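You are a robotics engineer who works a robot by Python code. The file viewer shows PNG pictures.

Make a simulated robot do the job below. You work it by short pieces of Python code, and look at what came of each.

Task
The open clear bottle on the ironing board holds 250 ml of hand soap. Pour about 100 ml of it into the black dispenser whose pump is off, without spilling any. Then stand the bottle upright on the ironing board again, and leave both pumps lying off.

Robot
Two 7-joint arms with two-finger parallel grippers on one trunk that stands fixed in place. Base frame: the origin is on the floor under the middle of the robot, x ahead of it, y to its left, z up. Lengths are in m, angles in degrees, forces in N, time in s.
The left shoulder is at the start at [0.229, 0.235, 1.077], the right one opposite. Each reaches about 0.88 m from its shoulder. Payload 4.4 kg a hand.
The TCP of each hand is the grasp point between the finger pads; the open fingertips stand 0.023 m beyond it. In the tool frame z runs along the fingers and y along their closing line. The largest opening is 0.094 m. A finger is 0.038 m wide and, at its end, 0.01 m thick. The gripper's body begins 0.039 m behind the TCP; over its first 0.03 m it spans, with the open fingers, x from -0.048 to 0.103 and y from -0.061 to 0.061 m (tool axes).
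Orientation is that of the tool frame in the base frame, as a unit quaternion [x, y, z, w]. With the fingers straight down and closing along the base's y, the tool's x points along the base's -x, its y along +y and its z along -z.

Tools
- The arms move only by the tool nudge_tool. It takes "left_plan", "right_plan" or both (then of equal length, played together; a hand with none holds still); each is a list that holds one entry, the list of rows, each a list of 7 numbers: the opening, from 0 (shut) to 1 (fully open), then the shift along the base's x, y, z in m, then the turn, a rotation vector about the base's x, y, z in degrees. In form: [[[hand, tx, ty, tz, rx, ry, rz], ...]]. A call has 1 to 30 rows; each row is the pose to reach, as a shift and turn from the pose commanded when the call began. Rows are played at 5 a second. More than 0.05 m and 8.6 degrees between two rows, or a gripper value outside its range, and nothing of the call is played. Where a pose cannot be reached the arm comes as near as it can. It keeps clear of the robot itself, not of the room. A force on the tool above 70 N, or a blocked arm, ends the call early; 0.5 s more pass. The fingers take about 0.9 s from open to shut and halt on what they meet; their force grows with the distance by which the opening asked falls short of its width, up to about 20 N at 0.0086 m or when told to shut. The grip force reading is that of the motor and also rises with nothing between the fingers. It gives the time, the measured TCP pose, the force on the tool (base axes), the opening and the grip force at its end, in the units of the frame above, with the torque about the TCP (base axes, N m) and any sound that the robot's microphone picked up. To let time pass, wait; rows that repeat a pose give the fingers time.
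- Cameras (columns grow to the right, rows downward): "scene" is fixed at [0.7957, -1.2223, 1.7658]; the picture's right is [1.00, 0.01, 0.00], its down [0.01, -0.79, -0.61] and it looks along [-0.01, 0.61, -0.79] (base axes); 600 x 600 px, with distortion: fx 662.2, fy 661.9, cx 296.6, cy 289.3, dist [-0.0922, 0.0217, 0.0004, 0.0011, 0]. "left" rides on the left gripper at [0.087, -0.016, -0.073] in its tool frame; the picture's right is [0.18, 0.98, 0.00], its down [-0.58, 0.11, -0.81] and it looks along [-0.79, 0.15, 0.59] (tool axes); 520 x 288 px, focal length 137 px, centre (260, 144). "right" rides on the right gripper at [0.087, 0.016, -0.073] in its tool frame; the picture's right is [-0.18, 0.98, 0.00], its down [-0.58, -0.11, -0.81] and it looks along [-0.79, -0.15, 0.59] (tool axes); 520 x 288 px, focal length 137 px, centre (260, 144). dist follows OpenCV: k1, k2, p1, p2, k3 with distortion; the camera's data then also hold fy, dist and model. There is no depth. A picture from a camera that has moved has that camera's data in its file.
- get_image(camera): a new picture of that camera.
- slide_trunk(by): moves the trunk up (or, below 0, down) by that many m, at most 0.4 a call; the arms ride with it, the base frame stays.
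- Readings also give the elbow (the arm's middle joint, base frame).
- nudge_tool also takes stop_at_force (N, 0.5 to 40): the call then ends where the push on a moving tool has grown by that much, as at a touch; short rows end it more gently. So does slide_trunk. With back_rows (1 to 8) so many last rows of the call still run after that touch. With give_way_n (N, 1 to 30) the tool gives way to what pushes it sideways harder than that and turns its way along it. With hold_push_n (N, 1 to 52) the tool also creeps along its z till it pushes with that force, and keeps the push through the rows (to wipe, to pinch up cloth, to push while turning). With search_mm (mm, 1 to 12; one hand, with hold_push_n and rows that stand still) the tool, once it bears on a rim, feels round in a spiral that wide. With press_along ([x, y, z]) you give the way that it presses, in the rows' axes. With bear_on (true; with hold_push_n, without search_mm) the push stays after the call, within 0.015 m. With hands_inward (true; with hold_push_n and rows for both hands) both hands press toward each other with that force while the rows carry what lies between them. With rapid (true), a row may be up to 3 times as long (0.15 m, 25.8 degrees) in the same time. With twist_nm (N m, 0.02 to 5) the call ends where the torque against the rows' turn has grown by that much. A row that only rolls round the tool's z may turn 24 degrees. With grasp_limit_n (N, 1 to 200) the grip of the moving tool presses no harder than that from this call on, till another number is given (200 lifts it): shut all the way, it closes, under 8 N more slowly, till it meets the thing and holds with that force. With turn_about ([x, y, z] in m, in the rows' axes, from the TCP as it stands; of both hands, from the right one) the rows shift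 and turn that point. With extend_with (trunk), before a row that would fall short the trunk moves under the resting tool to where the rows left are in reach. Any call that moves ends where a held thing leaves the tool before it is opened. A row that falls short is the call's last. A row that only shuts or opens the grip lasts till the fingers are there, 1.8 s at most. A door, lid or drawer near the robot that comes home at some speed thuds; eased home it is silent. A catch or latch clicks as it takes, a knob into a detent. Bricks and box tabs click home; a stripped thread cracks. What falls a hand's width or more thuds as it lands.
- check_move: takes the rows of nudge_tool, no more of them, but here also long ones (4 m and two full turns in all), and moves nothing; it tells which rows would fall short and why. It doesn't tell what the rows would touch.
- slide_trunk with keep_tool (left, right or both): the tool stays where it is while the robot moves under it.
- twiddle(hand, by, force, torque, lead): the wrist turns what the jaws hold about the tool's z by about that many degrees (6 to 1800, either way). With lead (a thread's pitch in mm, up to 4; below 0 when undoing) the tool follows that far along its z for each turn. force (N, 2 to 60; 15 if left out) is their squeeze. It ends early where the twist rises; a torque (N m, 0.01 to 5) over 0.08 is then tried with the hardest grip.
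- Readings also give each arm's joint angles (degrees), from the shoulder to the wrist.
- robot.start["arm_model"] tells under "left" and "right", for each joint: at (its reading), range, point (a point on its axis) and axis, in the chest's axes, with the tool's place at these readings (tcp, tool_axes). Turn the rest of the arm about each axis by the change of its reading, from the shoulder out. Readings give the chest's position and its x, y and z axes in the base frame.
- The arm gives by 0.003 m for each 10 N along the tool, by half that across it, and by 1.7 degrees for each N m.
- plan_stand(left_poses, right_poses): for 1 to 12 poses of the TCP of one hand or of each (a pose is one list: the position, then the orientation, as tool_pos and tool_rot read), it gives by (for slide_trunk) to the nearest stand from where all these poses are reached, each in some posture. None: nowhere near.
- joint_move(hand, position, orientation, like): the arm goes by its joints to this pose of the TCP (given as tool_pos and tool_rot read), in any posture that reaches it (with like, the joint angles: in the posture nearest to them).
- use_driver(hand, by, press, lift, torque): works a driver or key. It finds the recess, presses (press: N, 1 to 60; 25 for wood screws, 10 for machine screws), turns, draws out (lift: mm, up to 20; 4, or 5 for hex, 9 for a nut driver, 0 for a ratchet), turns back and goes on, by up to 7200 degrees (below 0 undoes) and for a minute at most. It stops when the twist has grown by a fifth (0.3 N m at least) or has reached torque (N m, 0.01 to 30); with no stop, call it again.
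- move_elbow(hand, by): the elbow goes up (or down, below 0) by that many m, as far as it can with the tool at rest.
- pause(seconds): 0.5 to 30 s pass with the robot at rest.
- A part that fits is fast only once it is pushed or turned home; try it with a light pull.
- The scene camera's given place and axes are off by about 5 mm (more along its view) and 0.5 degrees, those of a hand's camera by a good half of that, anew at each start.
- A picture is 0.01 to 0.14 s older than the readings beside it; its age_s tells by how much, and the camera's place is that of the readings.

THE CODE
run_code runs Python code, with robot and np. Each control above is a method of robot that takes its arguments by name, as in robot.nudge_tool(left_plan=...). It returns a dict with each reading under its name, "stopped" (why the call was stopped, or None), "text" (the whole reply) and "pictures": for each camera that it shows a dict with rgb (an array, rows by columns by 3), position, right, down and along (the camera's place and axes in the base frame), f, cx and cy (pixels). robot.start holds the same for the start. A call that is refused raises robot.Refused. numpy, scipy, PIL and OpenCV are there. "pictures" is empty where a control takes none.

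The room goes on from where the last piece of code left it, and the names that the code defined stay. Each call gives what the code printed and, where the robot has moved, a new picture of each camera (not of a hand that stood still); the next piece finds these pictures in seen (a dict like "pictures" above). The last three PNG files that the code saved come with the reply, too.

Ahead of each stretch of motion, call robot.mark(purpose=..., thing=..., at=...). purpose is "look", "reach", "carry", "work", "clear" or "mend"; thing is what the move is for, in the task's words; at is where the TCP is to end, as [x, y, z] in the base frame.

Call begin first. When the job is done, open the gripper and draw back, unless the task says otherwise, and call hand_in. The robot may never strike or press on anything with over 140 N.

Request:
begin()

```text
The code runs in /workdir/runs/start0.
t: 0.0
left_tool_pos: [0.644, 0.0555, 1.1019]
left_tool_rot: [0.0, 1.0, -0.001, 0.0]
left_wrist_force: [-0.3, 0.3, 0.2]
left_torque: [0.01, 0.03, 0.01]
left_finger_gap: 0.0939
left_gripper_force: 0.1
left_joint angles: [120.5, 50.9, -48.1, 105.0, -79.3, 115.2, -95.8]
left_elbow: [0.5805, 0.3617, 1.1095]
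right_tool_pos: [0.4959, -0.3973, 1.0556]
right_tool_rot: [0.0, 1.0, 0.0, -0.001]
right_wrist_force: [-0.8, 0.1, -0.6]
right_torque: [-0.03, 0.0, -0.04]
right_finger_gap: 0.0938
right_gripper_force: 0.0
right_joint angles: [68.5, 141.8, -32.9, 131.6, -51.1, 70.4, -155.1]
right_elbow: [0.1838, -0.517, 1.3177]
trunk travel left (down, up): [-0.083, 0.305]
chest position: [0.1794, 0.0004, 1.0751]
chest axes: [[0.8183, 0.0, -0.5748], [0.0, 1.0, 0.0], [0.5748, 0.0, 0.8183]]
at 0 s; pictures: scene, right, left
```

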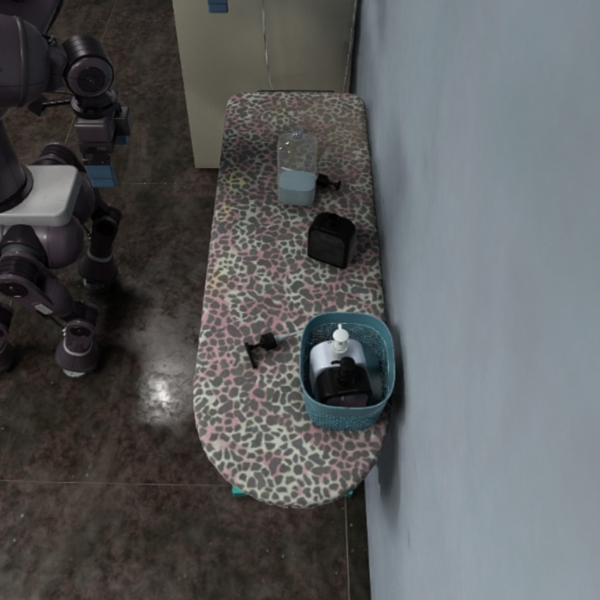

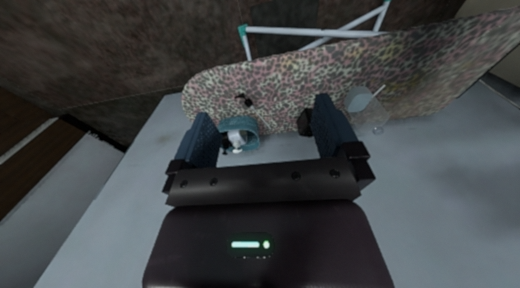

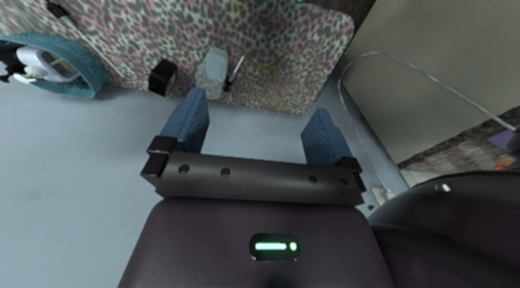

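```python
from PIL import Image
import cv2
S=robot.start
print(S.keys())
for k,p in S['pictures'].items():
    print(k,{a:(b if a!='rgb' else b.shape) for a,b in p.items()})
print(S['arm_model'])
def crop(p,x0,y0,x1,y1,s,name):
    im=Image.fromarray(np.asarray(p['rgb']).astype(np.uint8)).crop((x0,y0,x1,y1)).resize(((x1-x0)*s,(y1-y0)*s),Image.BICUBIC)
    im.save(name)
crop(S['pictures']['scene'],250,110,390,280,6,'a.png')
crop(S['pictures']['left'],130,30,270,130,7,'b.png')
crop(S['pictures']['right'],280,60,420,160,7,'c.png')
```

```text
dict_keys(['stopped', 'text', 't', 'left_tool_pos', 'left_tool_rot', 'left_wrist_force', 'left_torque', 'left_finger_gap', 'left_gripper_force', 'left_joint angles', 'left_elbow', 'right_tool_pos', 'right_tool_rot', 'right_wrist_force', 'right_torque', 'right_finger_gap', 'right_gripper_force', 'right_joint angles', 'right_elbow', 'trunk travel left (down, up)', 'chest position', 'chest axes', 'pictures', 'arm_model'])
scene {'position': array([ 0.7957, -1.2223,  1.7658]), 'right': array([1.    , 0.0089, 0.    ]), 'down': array([ 0.0071, -0.7893, -0.6139]), 'along': array([-0.0055,  0.6139, -0.7894]), 'f': 662.2, 'cx': 296.6, 'cy': 289.3, 'fy': 661.9, 'dist': array([-0.0922,  0.0217,  0.0004,  0.0011,  0.    ]), 'model': 'radial', 'age_s': 0.087, 'rgb': (600, 600, 3)}
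right {'position': array([ 0.408 , -0.3811,  1.1285]), 'right': array([1.844e-01, 9.829e-01, 3.000e-04]), 'down': array([ 0.5819, -0.1093,  0.8059]), 'along': array([ 0.7922, -0.1483, -0.5921]), 'f': 136.7, 'cx': 260.0, 'cy': 144.0, 'age_s': 0.05, 'rgb': (288, 520, 3)}
left {'position': array([0.5564, 0.0383, 1.1758]), 'right': array([-1.828e-01,  9.832e-01,  3.000e-04]), 'down': array([0.5814, 0.1079, 0.8065]), 'along': array([ 0.7928,  0.1476, -0.5913]), 'f': 136.7, 'cx': 260.0, 'cy': 144.0, 'age_s': 0.037, 'rgb': (288, 520, 3)}
{'left': {'at': [120.51, 50.88, -48.11, 104.98, -79.31, 115.16, -95.84], 'range': [[-66.0, 170.0], [-23.0, 147.0], [-147.0, 147.0], [2.0, 144.0], [-164.0, 164.0], [-115.0, 115.0], [-172.0, 172.0]], 'point': [[0.02, 0.1708, 0.0], [0.0388, 0.235, 0.0315], [0.1193, 0.2805, 0.0952], [0.3077, 0.3606, 0.2619], [0.3111, 0.2667, 0.3282], [0.2714, 0.0551, 0.4225], [0.303, 0.0551, 0.3775]], 'axis': [[0.0, -0.9553, -0.2955], [-0.5077, -0.2546, 0.8231], [-0.7168, -0.4051, -0.5675], [0.697, -0.3968, -0.5973], [0.169, 0.9004, -0.4009], [0.814, 0.1018, 0.5719], [-0.5748, 0.0, 0.8183]], 'slides': [False, False, False, False, False, False, False], 'tcp': [0.3645, 0.0551, 0.2899], 'tool_axes': [[-0.8183, -0.0001, -0.5748], [0.0, 1.0, -0.0001], [0.5748, 0.0, -0.8183]]}, 'right': {'at': [68.52, 141.85, -32.94, 131.63, -51.06, 70.37, -155.07], 'range': [[-66.0, 170.0], [-23.0, 147.0], [-147.0, 147.0], [2.0, 144.0], [-164.0, 164.0], [-115.0, 115.0], [-172.0, 172.0]], 'point': [[0.02, -0.1708, 0.0], [0.0403, -0.2407, 0.0132], [-0.0191, -0.322, 0.0629], [-0.1349, -0.5154, 0.2003], [-0.0335, -0.4911, 0.2489], [0.1762, -0.3979, 0.2995], [0.2078, -0.3979, 0.2545]], 'axis': [[0.0, -0.9553, 0.2955], [-0.3661, -0.275, -0.889], [-0.5292, -0.7243, 0.442], [-0.4432, 0.6802, 0.5839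], [0.8924, 0.3967, 0.2153], [-0.3448, 0.907, -0.2419], [0.5741, -0.0002, -0.8188]], 'slides': [False, False, False, False, False, False, False], 'tcp': [0.2692, -0.3979, 0.1669], 'tool_axes': [[-0.8188, 0.0003, -0.5741], [0.0003, 1.0, 0.0], [0.5741, -0.0002, -0.8188]]}}
at 0 s; pictures: a.png, b.png, c.png
```

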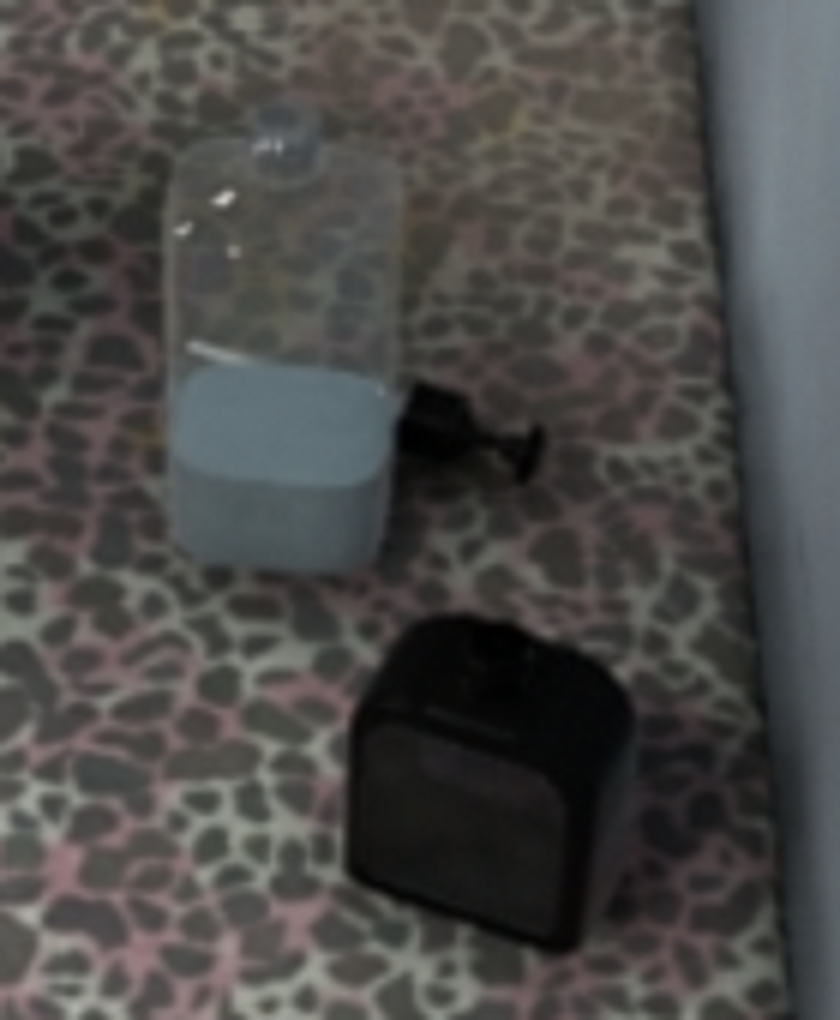

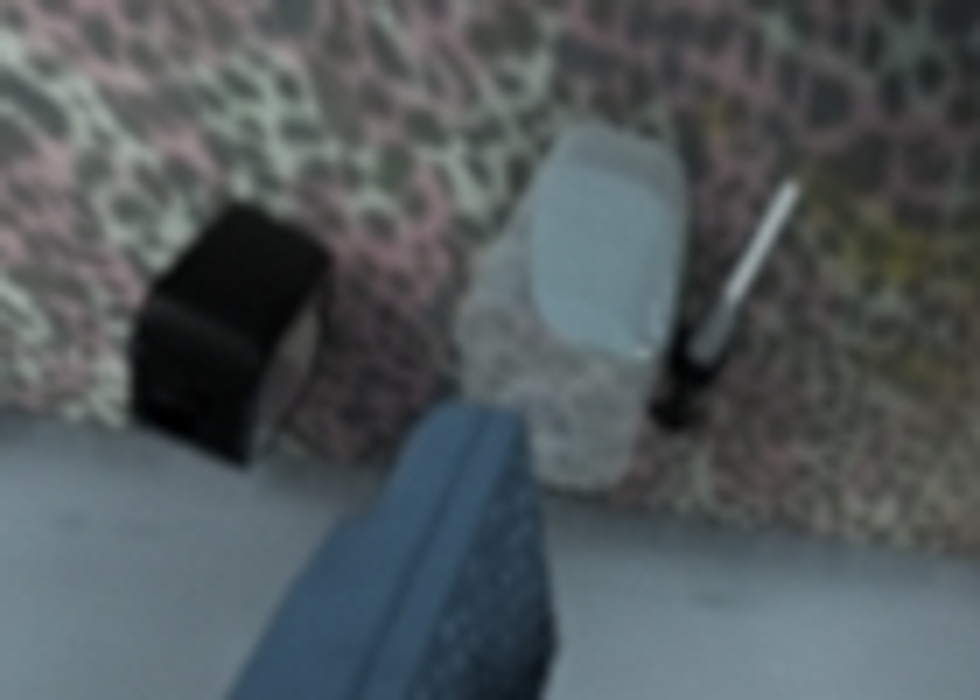

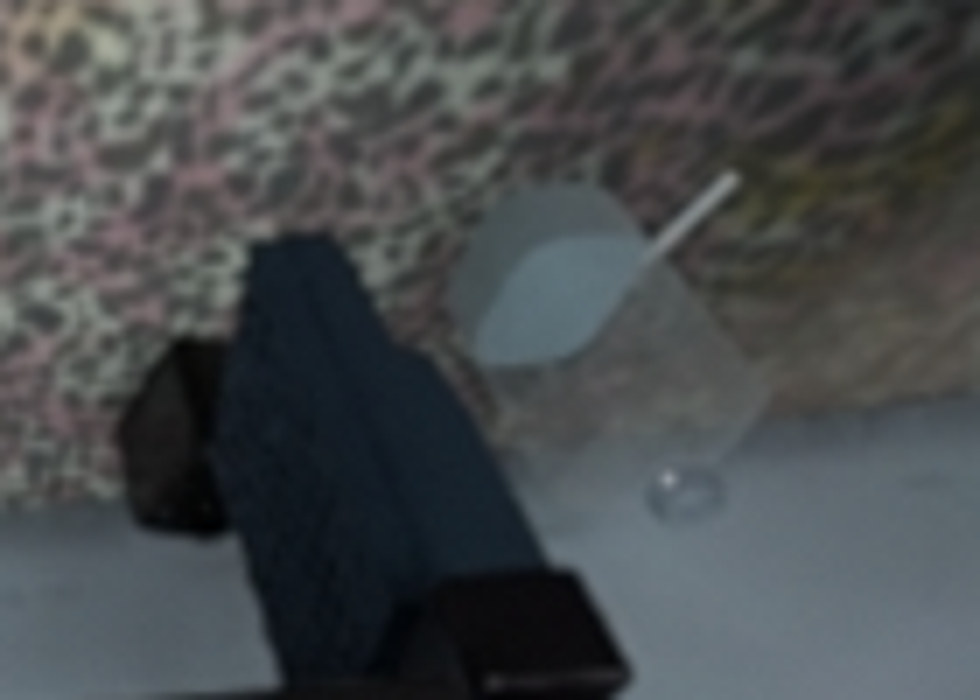

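```python
from scipy.spatial.transform import Rotation as R
from scipy.optimize import least_squares, minimize
def Kd(p):
    K=np.array([[p['f'],0,p['cx']],[0,p.get('fy',p['f']),p['cy']],[0,0,1.]])
    d=np.array(p.get('dist',np.zeros(5)),float)
    return K,d
def Rc(p):
    M=np.array([p['right'],p['down'],p['along']]); u,s,v=np.linalg.svd(M); return u@v
def ray(p,uv):
    K,d=Kd(p)
    n=cv2.undistortPoints(np.array([[uv]],float),K,d)[0,0]
    v=Rc(p).T@np.array([n[0],n[1],1]); return np.array(p['position']),v/np.linalg.norm(v)
def proj(p,X):
    X=np.atleast_2d(X); K,d=Kd(p)
    c=(X-p['position'])@Rc(p).T
    x=c[:,0]/c[:,2];y=c[:,1]/c[:,2];r2=x*x+y*y
    k=1+d[0]*r2+d[1]*r2**2+d[4]*r2**3
    xd=x*k+2*d[2]*x*y+d[3]*(r2+2*x*x); yd=y*k+d[2]*(r2+2*y*y)+2*d[3]*x*y
    return np.c_[K[0,0]*xd+K[0,2],K[1,1]*yd+K[1,2]]
def onz(p,uv,z):
    o,v=ray(p,uv); return o+v*(z-o[2])/v[2]
def tri(obs):
    A=np.zeros((3,3));b=np.zeros(3)
    for p,uv in obs:
        o,v=ray(p,uv);M=np.eye(3)-np.outer(v,v);A+=M;b+=M@o
    X=np.linalg.solve(A,b)
    return X,[np.round(proj(p,X)[0]-uv,1) for p,uv in obs]
P=S['pictures'];sc,lf,rt=P['scene'],P['left'],P['right']
A=lambda x,y:(250+x/6,110+y/6)
B=lambda x,y:(130+x/7,30+y/7)
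C=lambda x,y:(280+x/7,60+y/7)
print('tube tip',tri([(sc,A(190,347)),(lf,B(793,183)),(rt,C(735,175))]))
print('neck',tri([(sc,A(287,128)),(rt,C(686,497))]))
print('surface',tri([(sc,A(285,425)),(lf,B(603,262)),(rt,C(560,300))]))
def ortho(p,z,x0=.55,x1=1.05,y0=-.8,y1=.4,res=.001):
    xs=np.arange(x0,x1,res);ys=np.arange(y1,y0,-res)
    X,Y=np.meshgrid(xs,ys)
    uv=proj(p,np.c_[X.ravel(),Y.ravel(),np.full(X.size,z)])-.5
    return cv2.remap(np.asarray(p['rgb']).astype(np.uint8),uv[:,0].reshape(X.shape).astype(np.float32),uv[:,1].reshape(X.shape).astype(np.float32),cv2.INTER_CUBIC)
def hp(im):
    g=im.astype(np.float32).mean(2);return cv2.GaussianBlur(g,(0,0),3)-cv2.GaussianBlur(g,(0,0),15)
for z in np.arange(.70,.95,.005):
    a=hp(ortho(sc,z,.66,.76,-.4,-.12));b=hp(ortho(lf,z,.66,.76,-.4,-.12));c=hp(ortho(rt,z,.66,.76,-.4,-.12))
    print(round(z,3),[round(np.corrcoef(u.ravel(),v.ravel())[0,1],2) for u,v in((a,b),(a,c),(b,c))])
```

```text
tube tip (array([0.75470935, 0.01484594, 0.66578979]), [array([ 2.8, -0.7]), array([-1.1, -1.8]), array([ 1.4, -0.8])])
neck (array([ 0.78778332, -0.07826447,  0.84764976]), [array([-0.1,  1.4]), array([1. , 0.5])])
surface (array([ 0.79256477, -0.06879857,  0.69970453]), [array([ 2.2, -0.6]), array([-1. , -1.4]), array([ 0.8, -0.5])])
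0.7 [np.float64(-0.05), np.float64(0.07), np.float64(-0.02)]
0.705 [np.float64(-0.01), np.float64(-0.0), np.float64(0.01)]
0.71 [np.float64(0.02), np.float64(-0.05), np.float64(-0.0)]
0.715 [np.float64(-0.0), np.float64(-0.04), np.float64(-0.05)]
0.72 [np.float64(-0.07), np.float64(-0.03), np.float64(-0.06)]
0.725 [np.float64(-0.09), np.float64(-0.04), np.float64(-0.06)]
0.73 [np.float64(-0.07), np.float64(-0.05), np.float64(-0.05)]
0.735 [np.float64(-0.07), np.float64(-0.02), np.float64(-0.0)]
0.74 [np.float64(-0.07), np.float64(-0.01), np.float64(0.03)]
0.745 [np.float64(-0.05), np.float64(0.02), np.float64(0.04)]
0.75 [np.float64(-0.03), np.float64(0.07), np.float64(0.02)]
0.755 [np.float64(0.0), np.float64(0.05), np.float64(-0.03)]
0.76 [np.float64(-0.01), np.float64(-0.01), np.float64(-0.04)]
0.765 [np.float64(-0.02), np.float64(-0.04), np.float64(0.02)]
0.77 [np.float64(0.06), np.float64(-0.04), np.float64(0.02)]
0.775 [np.float64(0.0), np.float64(-0.09), np.float64(-0.02)]
0.78 [np.float64(-0.0), np.float64(-0.13), np.float64(-0.01)]
0.785 [np.float64(-0.05), np.float64(-0.07), np.float64(0.01)]
0.79 [np.float64(-0.11), np.float64(-0.0), np.float64(-0.01)]
0.795 [np.float64(-0.08), np.float64(-0.0), np.float64(-0.05)]
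0.8 [np.float64(-0.07), np.float64(0.0), np.float64(-0.08)]
0.805 [np.float64(-0.04), np.float64(-0.02), np.float64(-0.05)]
0.81 [np.float64(0.02), np.float64(-0.08), np.float64(-0.05)]
0.815 [np.float64(0.02), np.float64(-0.07), np.float64(-0.1)]
0.82 [np.float64(-0.02), np.float64(0.02), np.float64(-0.12)]
0.825 [np.float64(-0.04), np.float64(0.01), np.float64(-0.12)]
0.83 [np.float64(0.03), np.float64(-0.01), np.float64(-0.04)]
0.835 [np.float64(0.02), np.float64(-0.04), np.float64(0.09)]
0.84 [np.float64(0.06), np.float64(-0.04), np.float64(0.11)]
0.845 [np.float64(0.09), np.float64(-0.07), np.float64(-0.01)]
0.85 [np.float64(0.09), np.float64(-0.04), np.float64(-0.12)]
0.855 [np.float64(0.05), np.float64(-0.02), np.float64(-0.13)]
0.86 [np.float64(-0.0), np.float64(0.05), np.float64(-0.11)]
0.865 [np.float64(-0.02), np.float64(0.13), np.float64(-0.07)]
0.87 [np.float64(-0.08), np.float64(0.1), np.float64(-0.03)]
0.875 [np.float64(-0.09), np.float64(0.01), np.float64(-0.02)]
0.88 [np.float64(-0.11), np.float64(-0.08), np.float64(-0.0)]
0.885 [np.float64(-0.06), np.float64(-0.07), np.float64(-0.02)]
0.89 [np.float64(0.02), np.float64(-0.06), np.float64(-0.06)]
0.895 [np.float64(-0.04), np.float64(-0.06), np.float64(-0.08)]
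0.9 [np.float64(0.01), np.float64(-0.0), np.float64(-0.07)]
0.905 [np.float64(-0.0), np.float64(0.04), np.float64(-0.07)]
0.91 [np.float64(-0.11), np.float64(0.02), np.float64(-0.07)]
0.915 [np.float64(-0.07), np.float64(0.02), np.float64(-0.05)]
0.92 [np.float64(-0.01), np.float64(0.07), np.float64(0.01)]
0.925 [np.float64(0.06), np.float64(0.06), np.float64(0.11)]
0.93 [np.float64(0.03), np.float64(0.06), np.float64(0.17)]
0.935 [np.float64(0.03), np.float64(0.04), np.float64(0.2)]
0.94 [np.float64(0.01), np.float64(-0.09), np.float64(0.11)]
0.945 [np.float64(-0.0), np.float64(-0.13), np.float64(-0.01)]
at 0 s; pictures: none, as the robot has not moved
```

```python
for z in np.arange(.61,.70,.005):
    a=hp(ortho(sc,z,.64,.74,-.4,-.12));b=hp(ortho(lf,z,.64,.74,-.4,-.12));c=hp(ortho(rt,z,.64,.74,-.4,-.12))
    print(round(z,3),[round(float(np.corrcoef(u.ravel(),v.ravel())[0,1]),2) for u,v in((a,b),(a,c),(b,c))])
Image.fromarray(np.hstack([ortho(p,.65) for p in (sc,lf,rt)])).save('a.png')
def cropg(p,x0,y0,x1,y1,s,name,g=0.5,gain=1):
    a=np.asarray(p['rgb']).astype(np.float32)[y0:y1,x0:x1]/255
    a=np.clip(a*gain,0,1)**g
    Image.fromarray((a*255).astype(np.uint8)).resize(((x1-x0)*s,(y1-y0)*s),Image.BICUBIC).save(name)
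cropg(sc,300,200,365,275,14,'b.png',.7,4)
cropg(lf,140,52,186,104,18,'c.png',.7,4)
```

```text
0.61 [0.03, -0.06, -0.0]
0.615 [0.08, -0.03, -0.01]
0.62 [0.09, 0.02, -0.05]
0.625 [0.04, 0.05, -0.08]
0.63 [0.03, 0.05, -0.03]
0.635 [0.03, -0.01, 0.13]
0.64 [-0.03, -0.11, 0.28]
0.645 [-0.07, -0.22, 0.26]
0.65 [-0.03, -0.23, 0.08]
0.655 [0.04, -0.11, -0.07]
0.66 [0.03, 0.02, -0.09]
0.665 [0.03, 0.03, -0.03]
0.67 [0.04, -0.03, 0.02]
0.675 [0.01, -0.05, 0.04]
0.68 [-0.02, -0.03, 0.06]
0.685 [-0.03, -0.0, 0.08]
0.69 [-0.02, 0.06, 0.06]
0.695 [-0.04, 0.1, 0.03]
at 0 s; pictures: a.png, b.png, c.png
```

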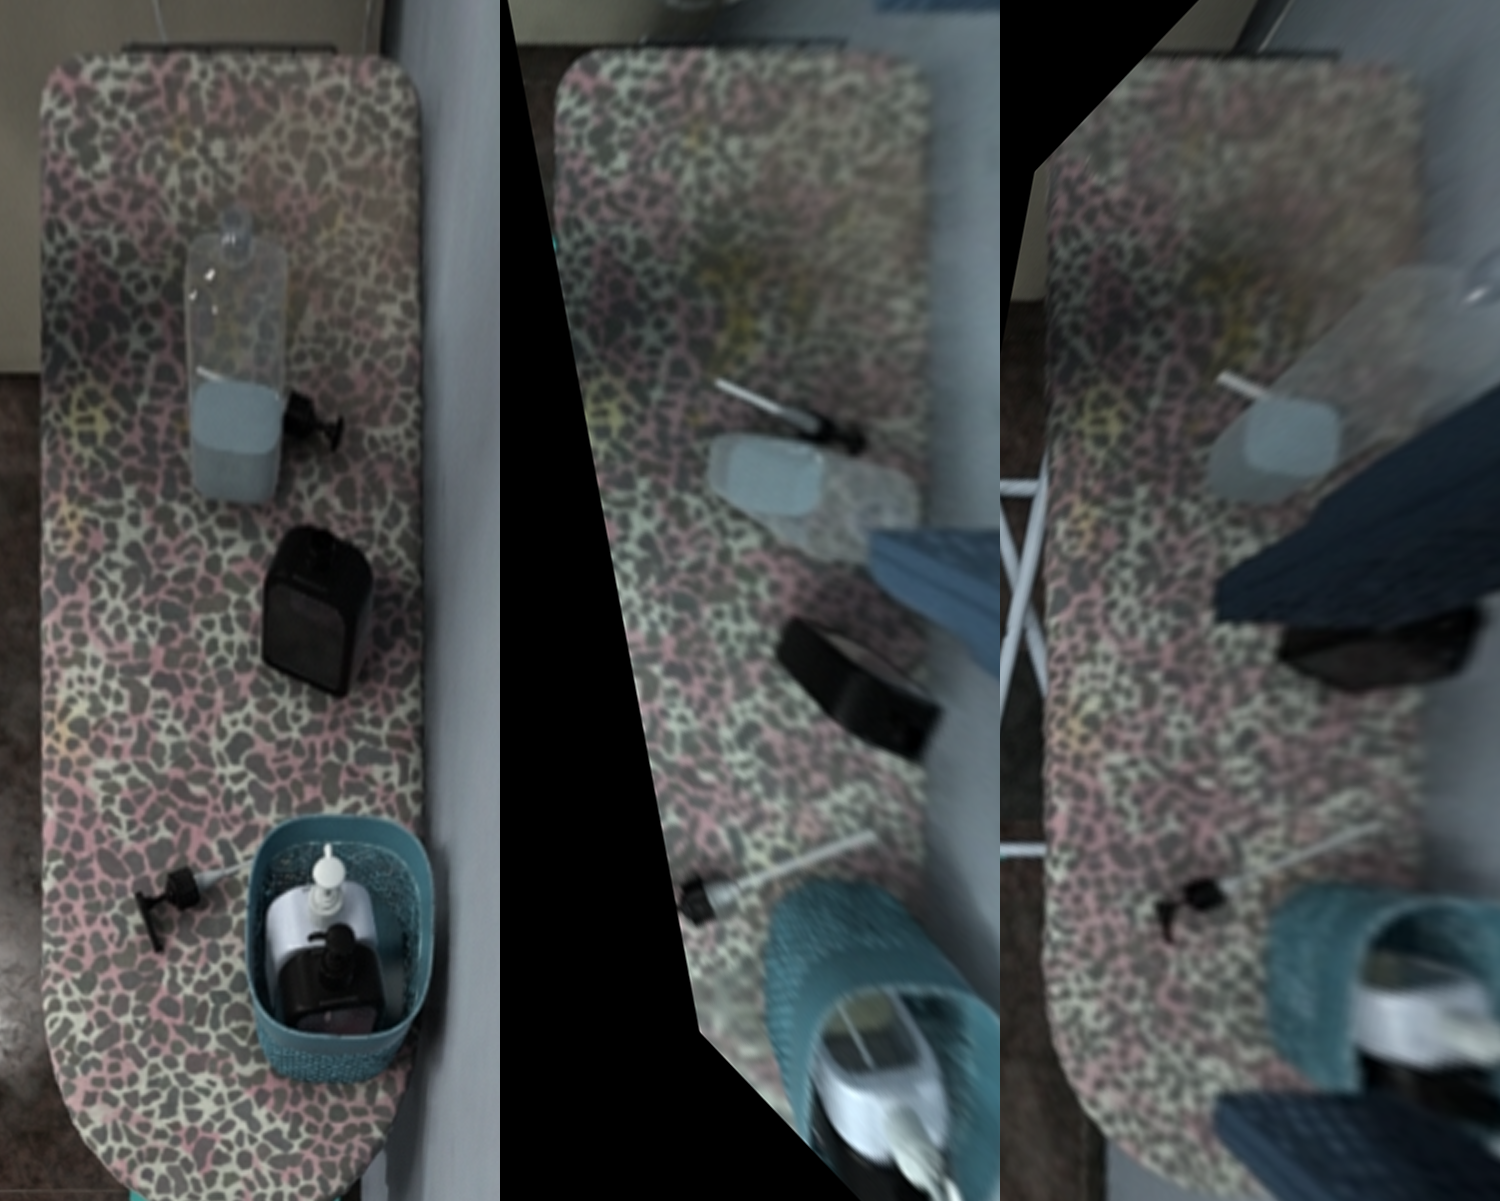

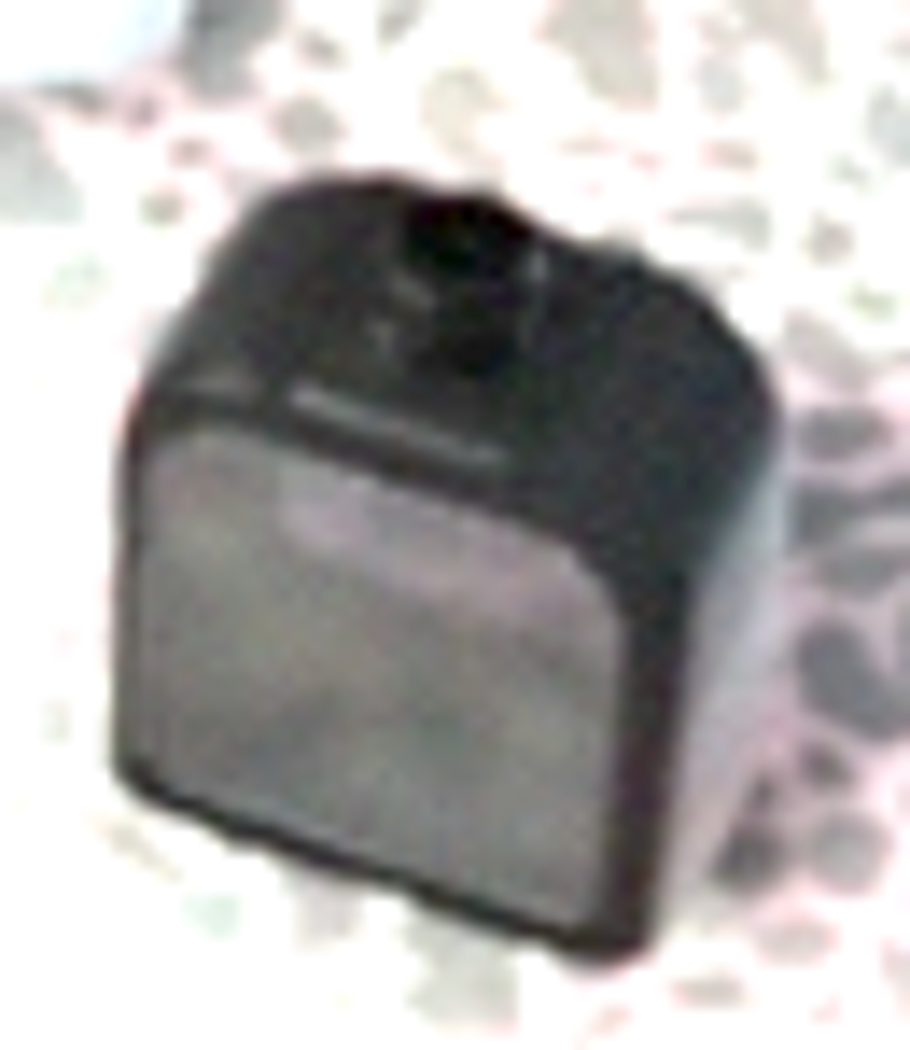

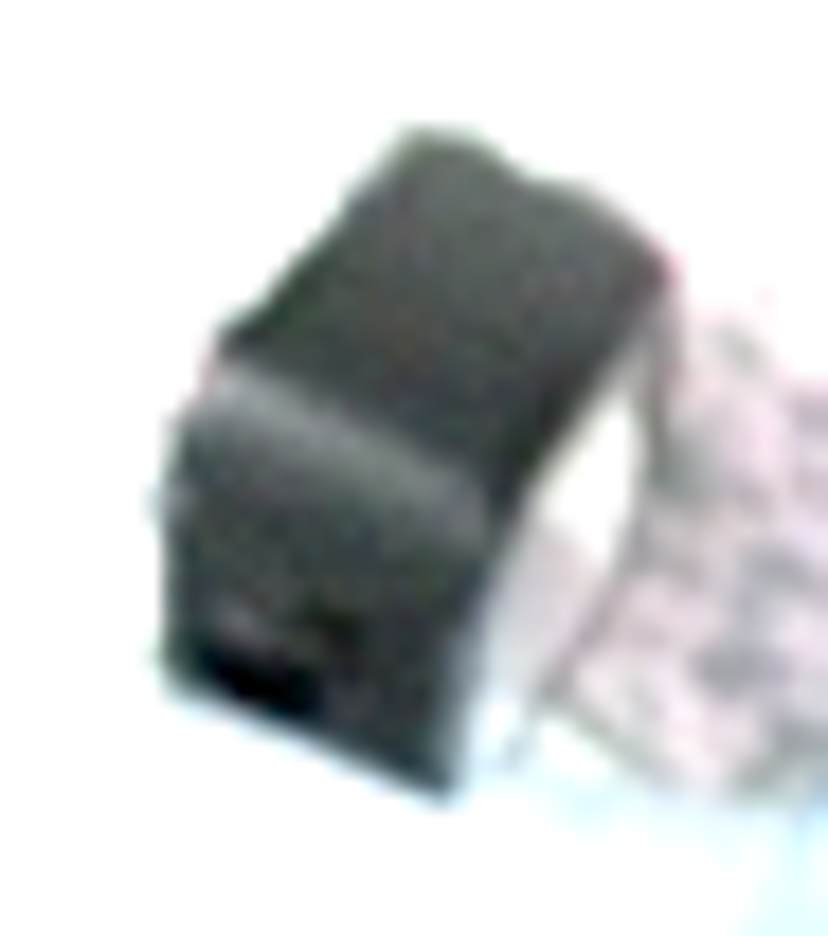

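```python
def gray(p): return np.asarray(p['rgb']).astype(np.float32).mean(2)
def patch(p,z,cx,cy,h,res=.001):
    xs=cx+np.arange(-h,h+1)*res;ys=cy+np.arange(-h,h+1)*res
    X,Y=np.meshgrid(xs,ys)
    Pw=np.c_[X.ravel(),Y.ravel(),np.full(X.size,z)]
    if ((Pw-p['position'])@p['along']).min()<0.02: return None
    uv=proj(p,Pw)-.5
    g=gray(p)
    if uv.min()<1 or uv[:,0].max()>g.shape[1]-2 or uv[:,1].max()>g.shape[0]-2: return None
    o=cv2.remap(g,uv[:,0].reshape(X.shape).astype(np.float32),uv[:,1].reshape(X.shape).astype(np.float32),cv2.INTER_CUBIC)
    return cv2.GaussianBlur(o,(0,0),2)-cv2.GaussianBlur(o,(0,0),10)
def match(p,q,z,pts,h=25,s=20,thr=.6):
    out=[]
    for x,y in pts:
        a=patch(p,z,x,y,h+s);b=patch(q,z,x,y,h+s)
        if a is None or b is None: continue
        a=a[s:-s,s:-s]
        m=cv2.matchTemplate(b,a,cv2.TM_CCOEFF_NORMED)
        _,v,_,(i,j)=cv2.minMaxLoc(m)
        if v<thr or min(i,j)==0 or max(i,j)==2*s: continue
        di=.5*(m[j,i-1]-m[j,i+1])/(m[j,i-1]-2*m[j,i]+m[j,i+1]);dj=.5*(m[j-1,i]-m[j+1,i])/(m[j-1,i]-2*m[j,i]+m[j+1,i])
        d=np.array([i+di-s,j+dj-s])*.001
        out.append((x,y,d,v,proj(p,[x,y,z])[0],proj(q,[x+d[0],y+d[1],z])[0]))
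    return out
pts=[(x,y) for x in np.arange(.63,.95,.04) for y in np.arange(-.7,.32,.05)]
for n,q in(('l',lf),('r',rt)):
    m=match(sc,q,.65,pts)
    print(n,len(m))
    for e in m[::4]: print(round(e[0],2),round(e[1],2),np.round(e[2]*1000,1),round(e[3],2))
```

```text
l 56
0.67 0.1 [15.3  4.6] 0.97
0.67 0.3 [17.9  1.4] 0.98
0.71 0.05 [14.5  5.3] 0.94
0.71 0.25 [16.6  2.4] 0.96
0.75 -0.2 [10.9  9.4] 0.96
0.75 0.25 [15.9  2.3] 0.97
0.79 -0.35 [ 8.8 12.2] 0.96
0.79 -0.15 [10.6  8.1] 0.88
0.79 0.25 [15.6  2.6] 0.97
0.83 0.05 [12.4  5.7] 0.82
0.83 0.3 [15.   1.9] 0.93
0.87 0.1 [12.5  4.8] 0.94
0.87 0.3 [14.7  1.9] 0.94
0.91 0.15 [12.2  4.3] 0.83
r 105
0.63 -0.7 [ 8.9 15. ] 0.87
0.63 -0.5 [11.1  8.8] 0.95
0.63 -0.3 [12.2  3.7] 0.96
0.63 -0.1 [13.2 -0.1] 0.96
0.63 0.1 [14.4 -3.9] 0.96
0.67 -0.6 [ 9.5 12. ] 0.93
0.67 -0.4 [10.6  6.3] 0.94
0.67 -0.2 [11.6  2.1] 0.95
0.67 0.0 [12.7 -1.9] 0.98
0.67 0.2 [14.  -4.9] 0.95
0.71 -0.55 [ 8.4 10.2] 0.85
0.71 -0.3 [9.9 4.2] 0.95
0.71 -0.1 [11.1  0.2] 0.96
0.71 0.1 [12.6 -3.4] 0.91
0.75 -0.7 [ 5.8 15.2] 0.72
0.75 -0.45 [7.4 8.7] 0.7
0.75 -0.25 [8.8 3.3] 0.86
0.75 0.25 [11.8 -5.6] 0.87
0.79 -0.45 [7.8 8.4] 0.66
0.79 -0.25 [9.  3.8] 0.74
0.79 0.1 [10.7 -2.1] 0.79
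0.83 -0.4 [5.7 8.1] 0.81
0.83 0.2 [ 9.5 -4.4] 0.81
0.87 -0.35 [5.1 5.8] 0.83
0.87 0.2 [ 8.5 -4.6] 0.82
0.91 -0.35 [3.7 6.1] 0.84
0.91 0.3 [ 8.7 -4.9] 0.72
at 0 s; pictures: none, as the robot has not moved
```

```python
views={'sc':('scene',sc),'l0':('left',lf),'r0':('right',rt)}
cal={'scene':np.zeros(6),'left':np.zeros(6),'right':np.zeros(6)}; ZB=.645; vcal={}
def corr(p,e):
    q=dict(p);M=Rc(p)
    q['position']=np.array(p['position'])+M.T@e[:3]
    M2=R.from_rotvec(e[3:]).as_matrix().T@M
    q['right'],q['down'],q['along']=M2
    return q
def V(n): c,p=views[n]; return corr(p,cal[c]+vcal.get(n,0))
def onzv(p,uv,z):
    K,d=Kd(p)
    n=cv2.undistortPoints(np.array(uv,float).reshape(-1,1,2),K,d)[:,0]
    v=np.c_[n,np.ones(len(n))]@Rc(p); o=p['position']
    return o+v*((z-o[2])/v[:,2])[:,None]
pairs={}
def addpair(a,b,thr=.8,s=20,pp=None,h=25):
    m=match(V(a),V(b),ZB,pts if pp is None else pp,s=s,thr=thr,h=h)
    if len(m)>2: pairs[(a,b)]=(np.array([e[4] for e in m]),np.array([e[5] for e in m]))
    return len(m)
def bundle():
    global ZB
    hv=[n for n in views if views[n][0]!='scene' and any(n in k for k in pairs)]
    def un(x):
        c={'scene':x[:6],'left':x[6:12],'right':x[12:18]}
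        return c,x[18],{n:x[19+6*i:25+6*i] for i,n in enumerate(hv)}
    def f(x,pr=False):
        c,z,vc=un(x)
        W={n:corr(p,c[k]+vc.get(n,0)) for n,(k,p) in views.items()}
        r=[]
        for (a,b),(ua,ub) in pairs.items():
            d=(onzv(W[a],ua,z)-onzv(W[b],ub,z))[:,:2]
            if pr: print(a,b,len(d),np.round(np.median(np.abs(d),0)*1000,2))
            d=d.ravel()/.0006
            r.append(np.sign(d)*np.sqrt(2*np.log1p(d*d/2)))
        r.append(c['scene']/np.r_[.004,.004,.008,[np.radians(.4)]*3])
        for k in('left','right'): r.append(c[k]/np.r_[.002,.002,.003,[np.radians(.25)]*3])
        for n in hv: r.append(vc[n]/np.r_[[.0004]*3,[np.radians(.06)]*3])
        return np.concatenate(r)
    x0=np.r_[cal['scene'],cal['left'],cal['right'],ZB,np.zeros(6*len(hv))]
    s=least_squares(f,x0,x_scale=.003,diff_step=None)
    c,z,vc=un(s.x);cal.update(c);ZB=z;vcal.update(vc);f(s.x,True)
    sd=np.sqrt(np.diag(np.linalg.inv(s.jac.T@s.jac)))
    for i,k in enumerate(c): print(k,np.round(c[k][:3]*1000,1),np.round(np.degrees(c[k][3:]),2),'sd',np.round(sd[6*i:6*i+3]*1000,1),np.round(np.degrees(sd[6*i+3:6*i+6]),2))
    print('ZB',z,sd[18])
for it in range(2):
    print(addpair('sc','l0'),addpair('sc','r0'),addpair('l0','r0'))
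    bundle()
cropg(sc,268,118,328,212,11,'a.png',.9,1.7)
cropg(lf,185,40,240,105,15,'b.png',.9,1.7)
cropg(rt,335,78,400,140,15,'c.png',.9,1.9)
```

```text
49 85 52
sc l0 49 [0.13 0.1 ]
sc r0 85 [0.18 0.13]
l0 r0 52 [0.14 0.17]
scene [1.4 1.7 8.5] [-0.01  0.62 -0.12] sd [2.8 2.6 5.3] [0.06 0.09 0.11]
left [-0.4  0.7  1.6] [ 0.02  0.11 -0.28] sd [1.8 1.6 2.1] [0.12 0.13 0.1 ]
right [-0.  -0.4 -3.3] [-0.29 -0.18 -0.08] sd [1.6 1.5 1.9] [0.08 0.12 0.09]
ZB 0.6410722021382106 0.002689459757788226
49 86 51
sc l0 49 [0.08 0.07]
sc r0 86 [0.16 0.15]
l0 r0 51 [0.14 0.16]
scene [1.3 1.9 8.7] [-0.01  0.62 -0.11] sd [2.8 2.6 5.2] [0.06 0.09 0.11]
left [-0.4  0.7  1.6] [ 0.05  0.12 -0.27] sd [1.8 1.6 2.1] [0.12 0.12 0.1 ]
right [-0.  -0.3 -3.3] [-0.25 -0.17 -0.09] sd [1.6 1.5 1.9] [0.08 0.12 0.09]
ZB 0.6408183751701441 0.002687689365383849
at 0 s; pictures: a.png, b.png, c.png
```

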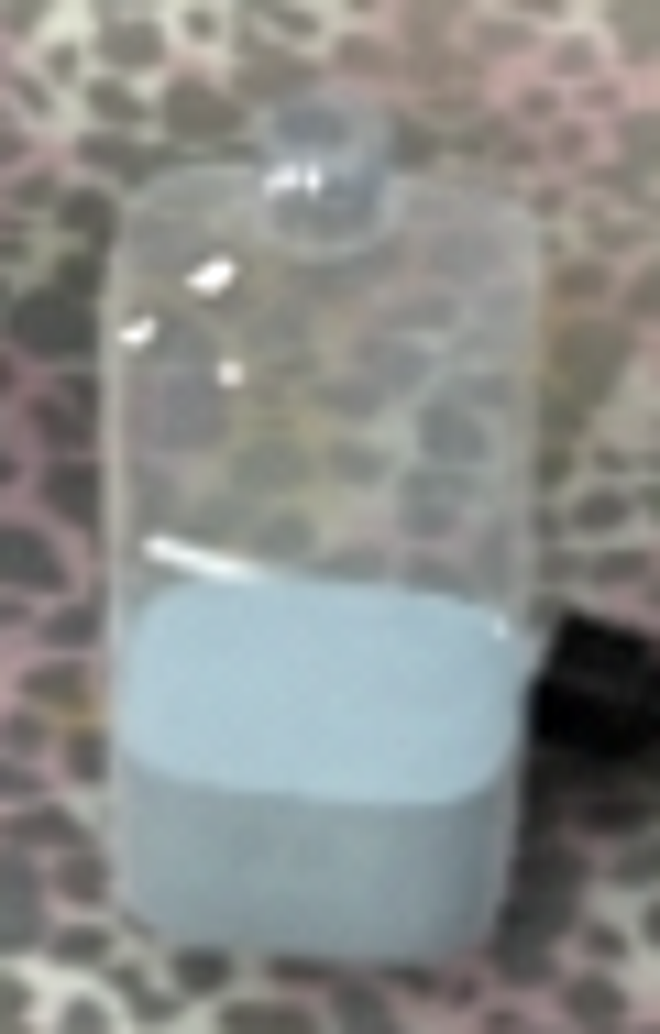

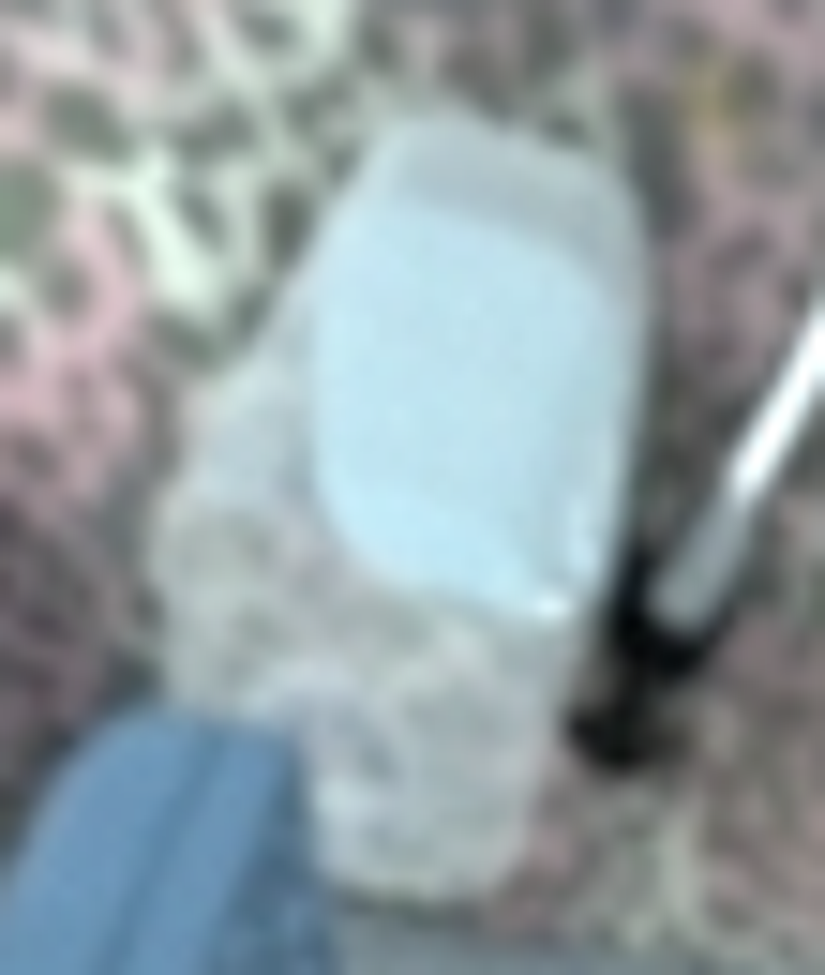

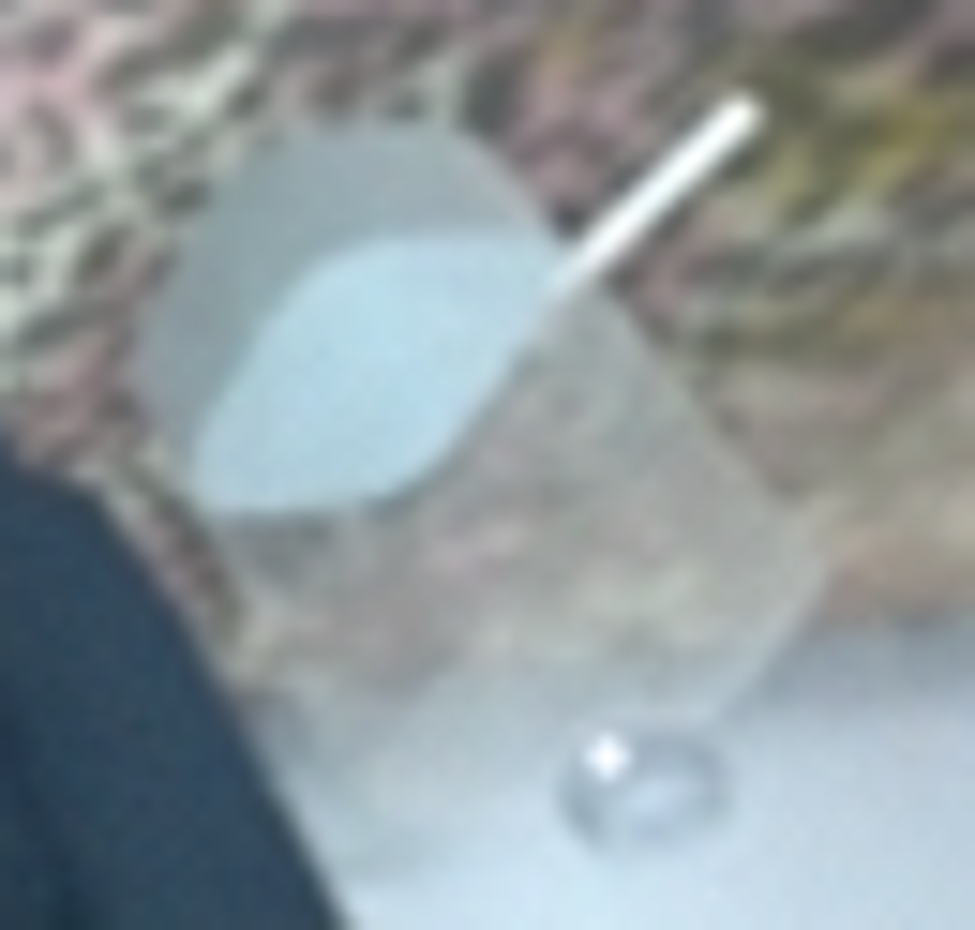

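```python
A=lambda x,y:(268+x/11,118+y/11)
B=lambda x,y:(185+x/15,40+y/15)
C=lambda x,y:(335+x/15,78+y/15)
oa=[A(*e) for e in [(200,578),(300,582),(400,590),(470,600),(520,660),(517,720),(490,775),(440,802),(350,802),(250,793),(170,783),(125,740),(124,670),(145,610)]]
ob=[B(*e) for e in [(400,200),(480,218),(560,248),(615,300),(628,380),(618,480),(598,570),(540,615),(460,600),(380,565),(325,500),(312,400),(318,290),(350,215)]]
oc=[C(*e) for e in [(400,238),(480,232),(545,245),(545,310),(490,385),(430,465),(370,502),(290,513),(210,512),(192,475),(230,390),(280,310),(330,260)]]
def sdrr(q,a,b,r):
    d=np.abs(q)-[a-r,b-r]; return np.linalg.norm(np.maximum(d,0),axis=1)+np.minimum(d.max(1),0)-r
def rot2(t): return np.array([[np.cos(t),-np.sin(t)],[np.sin(t),np.cos(t)]])
def f(x):
    cx,cy,z,yaw,a,b,r=x
    Q=np.vstack([onzv(V(n),o,z) for n,o in(('sc',oa),('l0',ob),('r0',oc))])[:,:2]-[cx,cy]
    return sdrr(Q@rot2(yaw),a,b,r)*1000
s=least_squares(f,[.8,-.07,.7,-.08,.042,.032,.02],x_scale=.01);print(s.x,np.degrees(s.x[3]),np.std(s.fun))
print('neck top',tri([(V('sc'),A(325,130)),(V('r0'),C(655,795))]))
D=lambda x,y:(300+x/14,200+y/14)
E=lambda x,y:(140+x/18,52+y/18)
print('disp mouth',tri([(V('sc'),D(465,240)),(V('l0'),E(255,690))]))
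print(onz(V('sc'),D(115,785),ZB),onz(V('sc'),D(630,975),ZB),onz(V('l0'),E(420,120),ZB),onz(V('l0'),E(680,250),ZB))
# arm model
AM=S['arm_model']
def fk(h,q,cp,ca,full=False):
    m=AM[h];Rm=np.eye(3);t=np.zeros(3);P=[]
    for i in range(7):
        a=np.array(m['axis'][i]);a=a/np.linalg.norm(a);p=np.array(m['point'][i])
        P.append(Rm@p+t)
        Ri=R.from_rotvec(a*np.radians(q[i]-m['at'][i])).as_matrix()
        t=t+Rm@(p-Ri@p);Rm=Rm@Ri
    Cm=np.array(ca).T
    pos=Cm@(Rm@np.array(m['tcp'])+t)+cp; Ro=Cm@Rm@np.array(m['tool_axes']).T
    if full: return pos,Ro,np.array(P)@Cm.T+cp
    return pos,Ro
cp,ca=np.array(S['chest position']),np.array(S['chest axes'])
print(fk('left',S['left_joint angles'],cp,ca,True))
```

```text
[ 0.80421936 -0.06745794  0.69270168 -0.11941364  0.04292116  0.03323437
  0.02307705] -6.8418978253976075 0.7435648317983102
neck top (array([ 0.80320333, -0.0650278 ,  0.83709925]), [array([-0.1,  1.1]), array([0.8, 0.4])])
disp mouth (array([ 0.87844082, -0.25721511,  0.76656228]), [array([-0.2,  0.1]), array([0.1, 0.2])])
[ 0.82994273 -0.25582022  0.64081838] [ 0.91026139 -0.2940247   0.64081838] [ 0.83275013 -0.26268911  0.64081838] [ 0.84934724 -0.21898003  0.64081838]
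(array([0.64424091, 0.05574844, 1.1028081 ]), array([[-1.00000962e+00, -7.41016717e-04, -9.68279474e-05],
       [-7.83591387e-04,  9.99999570e-01,  6.48207543e-04],
       [ 9.63200086e-05,  5.66449136e-04, -1.00000972e+00]]), array([[0.195766  , 0.1712    , 1.063604  ],
       [0.22925603, 0.23540097, 1.07857053],
       [0.33172713, 0.28093953, 1.08441913],
       [0.58168456, 0.36113511, 1.11252686],
       [0.62257474, 0.26723913, 1.16483404],
       [0.64429135, 0.05564344, 1.26482853],
       [0.6442783 , 0.05567908, 1.20984136]]))
at 0 s; pictures: none, as the robot has not moved
```

```python
print('wall',onz(V('sc'),(368,580),0),onz(V('sc'),(365,490),0))
def Rt(yaw,roll=0,pitch=0):
    R0=R.from_matrix(np.array([[0,0,1],[0,-1,0],[1,0,0]]).T.astype(float))
    return R.from_euler('z',yaw,degrees=True)*R.from_euler('y',pitch,degrees=True)*R.from_euler('x',roll,degrees=True)*R0
print(Rt(0,180,90).as_quat(),Rt(0).as_matrix())
def ik(h,pos,Ro,q0,w=.0005):
    rg=np.array(AM[h]['range'])
    def f(q):
        p,M=fk(h,q,cp,ca)
        return np.r_[(p-pos)*100,R.from_matrix(M@Ro.as_matrix().T).as_rotvec()*30,w*(q-q0),w*.1*(q-rg.mean(1))]
    s=least_squares(f,np.clip(q0,rg[:,0]+.1,rg[:,1]-.1),bounds=(rg[:,0],rg[:,1]));return s.x,np.abs(s.fun[:6]).max()
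BC=np.array([.8042,-.0675]);YAW=-6.8
zt=Rt(YAW).as_matrix()[:,2]
G=np.r_[BC,.777]-.011*zt
PG=G-.11*zt+[0,0,.035]
p0=np.array(S['left_tool_pos']);R0=R.from_quat(S['left_tool_rot'])
q=np.array(S['left_joint angles'])
path=[]
for t in np.linspace(0,1,11)[1:]:
    path.append((p0+(PG-p0)*t,Rt(YAW*t,180*(1-t),90*(1-t))))
path+= [(G,Rt(YAW)),(G+[0,0,.05],Rt(YAW))]
for a in(30,60,90,105): path.append((G+[0,0,.05]+(np.array([.875,-.19,.80])-G-[0,0,.05])*min(a/90,1),Rt(YAW,a)))
for p,r in path:
    q,e=ik('left',p,r,q);print(np.round(p,3),np.round(q),round(e,3),np.round(fk('left',q,cp,ca,True)[2][3],2))
rows=[[1,*(p-p0),*np.degrees((r*R0.inv()).as_rotvec())] for p,r in path]
print(np.round(rows,3))
print(robot.check_move(left_plan=[[list(map(float,r)) for r in rows]])['text'])
```

```text
wall [ 0.99358577 -0.78620742  0.        ] [ 0.99893374 -0.54711533  0.        ]
[ 6.12323400e-17 -1.00000000e+00  6.16297582e-33 -1.11022302e-16] [[ 0.  0.  1.]
 [ 0. -1.  0.]
 [ 1.  0.  0.]]
[0.648 0.045 1.073] [119.  51. -51. 110. -89. 111. -78.] 0.0 [0.58 0.36 1.1 ]
[0.652 0.034 1.044] [ 117.   50.  -53.  115. -100.  107.  -59.] 0.0 [0.58 0.36 1.09]
[0.656 0.023 1.015] [ 113.   49.  -55.  119. -113.  106.  -40.] 0.0 [0.58 0.36 1.06]
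[0.66  0.012 0.986] [ 109.   46.  -57.  122. -127.  105.  -22.] 0.0 [0.58 0.35 1.03]
[0.664 0.001 0.957] [ 104.   44.  -59.  124. -143.  105.   -5.] 0.0 [0.58 0.34 0.99]
[ 0.668 -0.01   0.928] [  98.   41.  -61.  124. -160.  103.   10.] 0.0 [0.57 0.34 0.95]
[ 0.672 -0.021  0.899] [ 113.   44.  -86.  123. -164.   96.   49.] 0.0 [0.59 0.33 1.03]
[ 0.676 -0.031  0.87 ] [ 134.   35. -116.  119. -164.   92.   95.] 0.0 [0.6  0.24 1.14]
[ 0.68  -0.042  0.841] [ 140.   21. -131.  114. -164.   96.  131.] 0.0 [0.59 0.16 1.15]
[ 0.684 -0.053  0.812] [ 139.   11. -140.  106. -164.  101.  158.] 0.0 [0.58 0.1  1.13]
[ 0.793 -0.066  0.777] [ 135.    8. -147.   83. -164.   83.  160.] 0.009 [0.57 0.09 1.09]
[ 0.793 -0.066  0.827] [ 141.   11. -145.   90. -163.   83.  158.] 0.0 [0.57 0.1  1.14]
[ 0.821 -0.107  0.818] [ 139.    4. -147.   78. -158.   75.  127.] 0.0 [0.56 0.06 1.11]
[ 0.848 -0.149  0.809] [ 135.   -0. -147.   63. -156.   68.   92.] 0.0 [0.55 0.04 1.08]
[ 0.875 -0.19   0.8  ] [ 127.   -5. -147.   44. -154.   60.   55.] 0.0 [0.54 0.03 1.02]
[ 0.875 -0.19   0.8  ] [ 127.   -5. -147.   44. -154.   60.   40.] 0.0 [0.54 0.03 1.02]
[[ 1.00000e+00  4.00000e-03 -1.10000e-02 -2.90000e-02 -1.35300e+00
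  -8.89700e+00  1.72930e+01]
 [ 1.00000e+00  8.00000e-03 -2.20000e-02 -5.80000e-02 -5.74300e+00
  -1.72780e+01  3.43680e+01]
 [ 1.00000e+00  1.20000e-02 -3.30000e-02 -8.70000e-02 -1.30170e+01
  -2.46070e+01  5.09910e+01]
 [ 1.00000e+00  1.60000e-02 -4.30000e-02 -1.16000e-01 -2.30970e+01
  -3.03140e+01  6.68970e+01]
 [ 1.00000e+00  2.00000e-02 -5.40000e-02 -1.45000e-01 -3.58410e+01
  -3.37750e+01  8.17710e+01]
 [ 1.00000e+00  2.40000e-02 -6.50000e-02 -1.74000e-01 -5.10060e+01
  -3.43070e+01  9.52280e+01]
 [ 1.00000e+00  2.80000e-02 -7.60000e-02 -2.03000e-01 -6.81930e+01
  -3.11710e+01  1.06791e+02]
 [ 1.00000e+00  3.20000e-02 -8.70000e-02 -2.32000e-01 -8.67640e+01
  -2.36000e+01  1.15872e+02]
 [ 1.00000e+00  3.60000e-02 -9.80000e-02 -2.61000e-01 -1.05743e+02
  -1.08830e+01  1.21771e+02]
 [ 1.00000e+00  4.00000e-02 -1.09000e-01 -2.90000e-01 -1.23710e+02
   7.47400e+00  1.23710e+02]
 [ 1.00000e+00  1.49000e-01 -1.22000e-01 -3.25000e-01 -1.23710e+02
   7.47400e+00  1.23710e+02]
 [ 1.00000e+00  1.49000e-01 -1.22000e-01 -2.75000e-01 -1.23710e+02
   7.47400e+00  1.23710e+02]
 [ 1.00000e+00  1.77000e-01 -1.63000e-01 -2.84000e-01 -1.09502e+02
  -2.23790e+01  1.06127e+02]
 [ 1.00000e+00  2.04000e-01 -2.04000e-01 -2.93000e-01 -9.20200e+01
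  -4.60230e+01  8.60150e+01]
 [ 1.00000e+00  2.31000e-01 -2.46000e-01 -3.02000e-01 -7.22750e+01
  -6.41690e+01  6.42970e+01]
 [ 1.00000e+00  2.31000e-01 -2.46000e-01 -3.02000e-01 -6.17720e+01
  -7.13490e+01  5.30320e+01]]
left hand would fall short: row 10, 11, 12, 13, 14, 15, 16 (row 10: the arm would meet the robot's body; short by 0.013 m and 8.0 degrees; the last pose is in reach with the trunk moved by -0.05 m; with extend_with the robot looks for a place from which the rows are in reach)
at 0 s; pictures: scene
```

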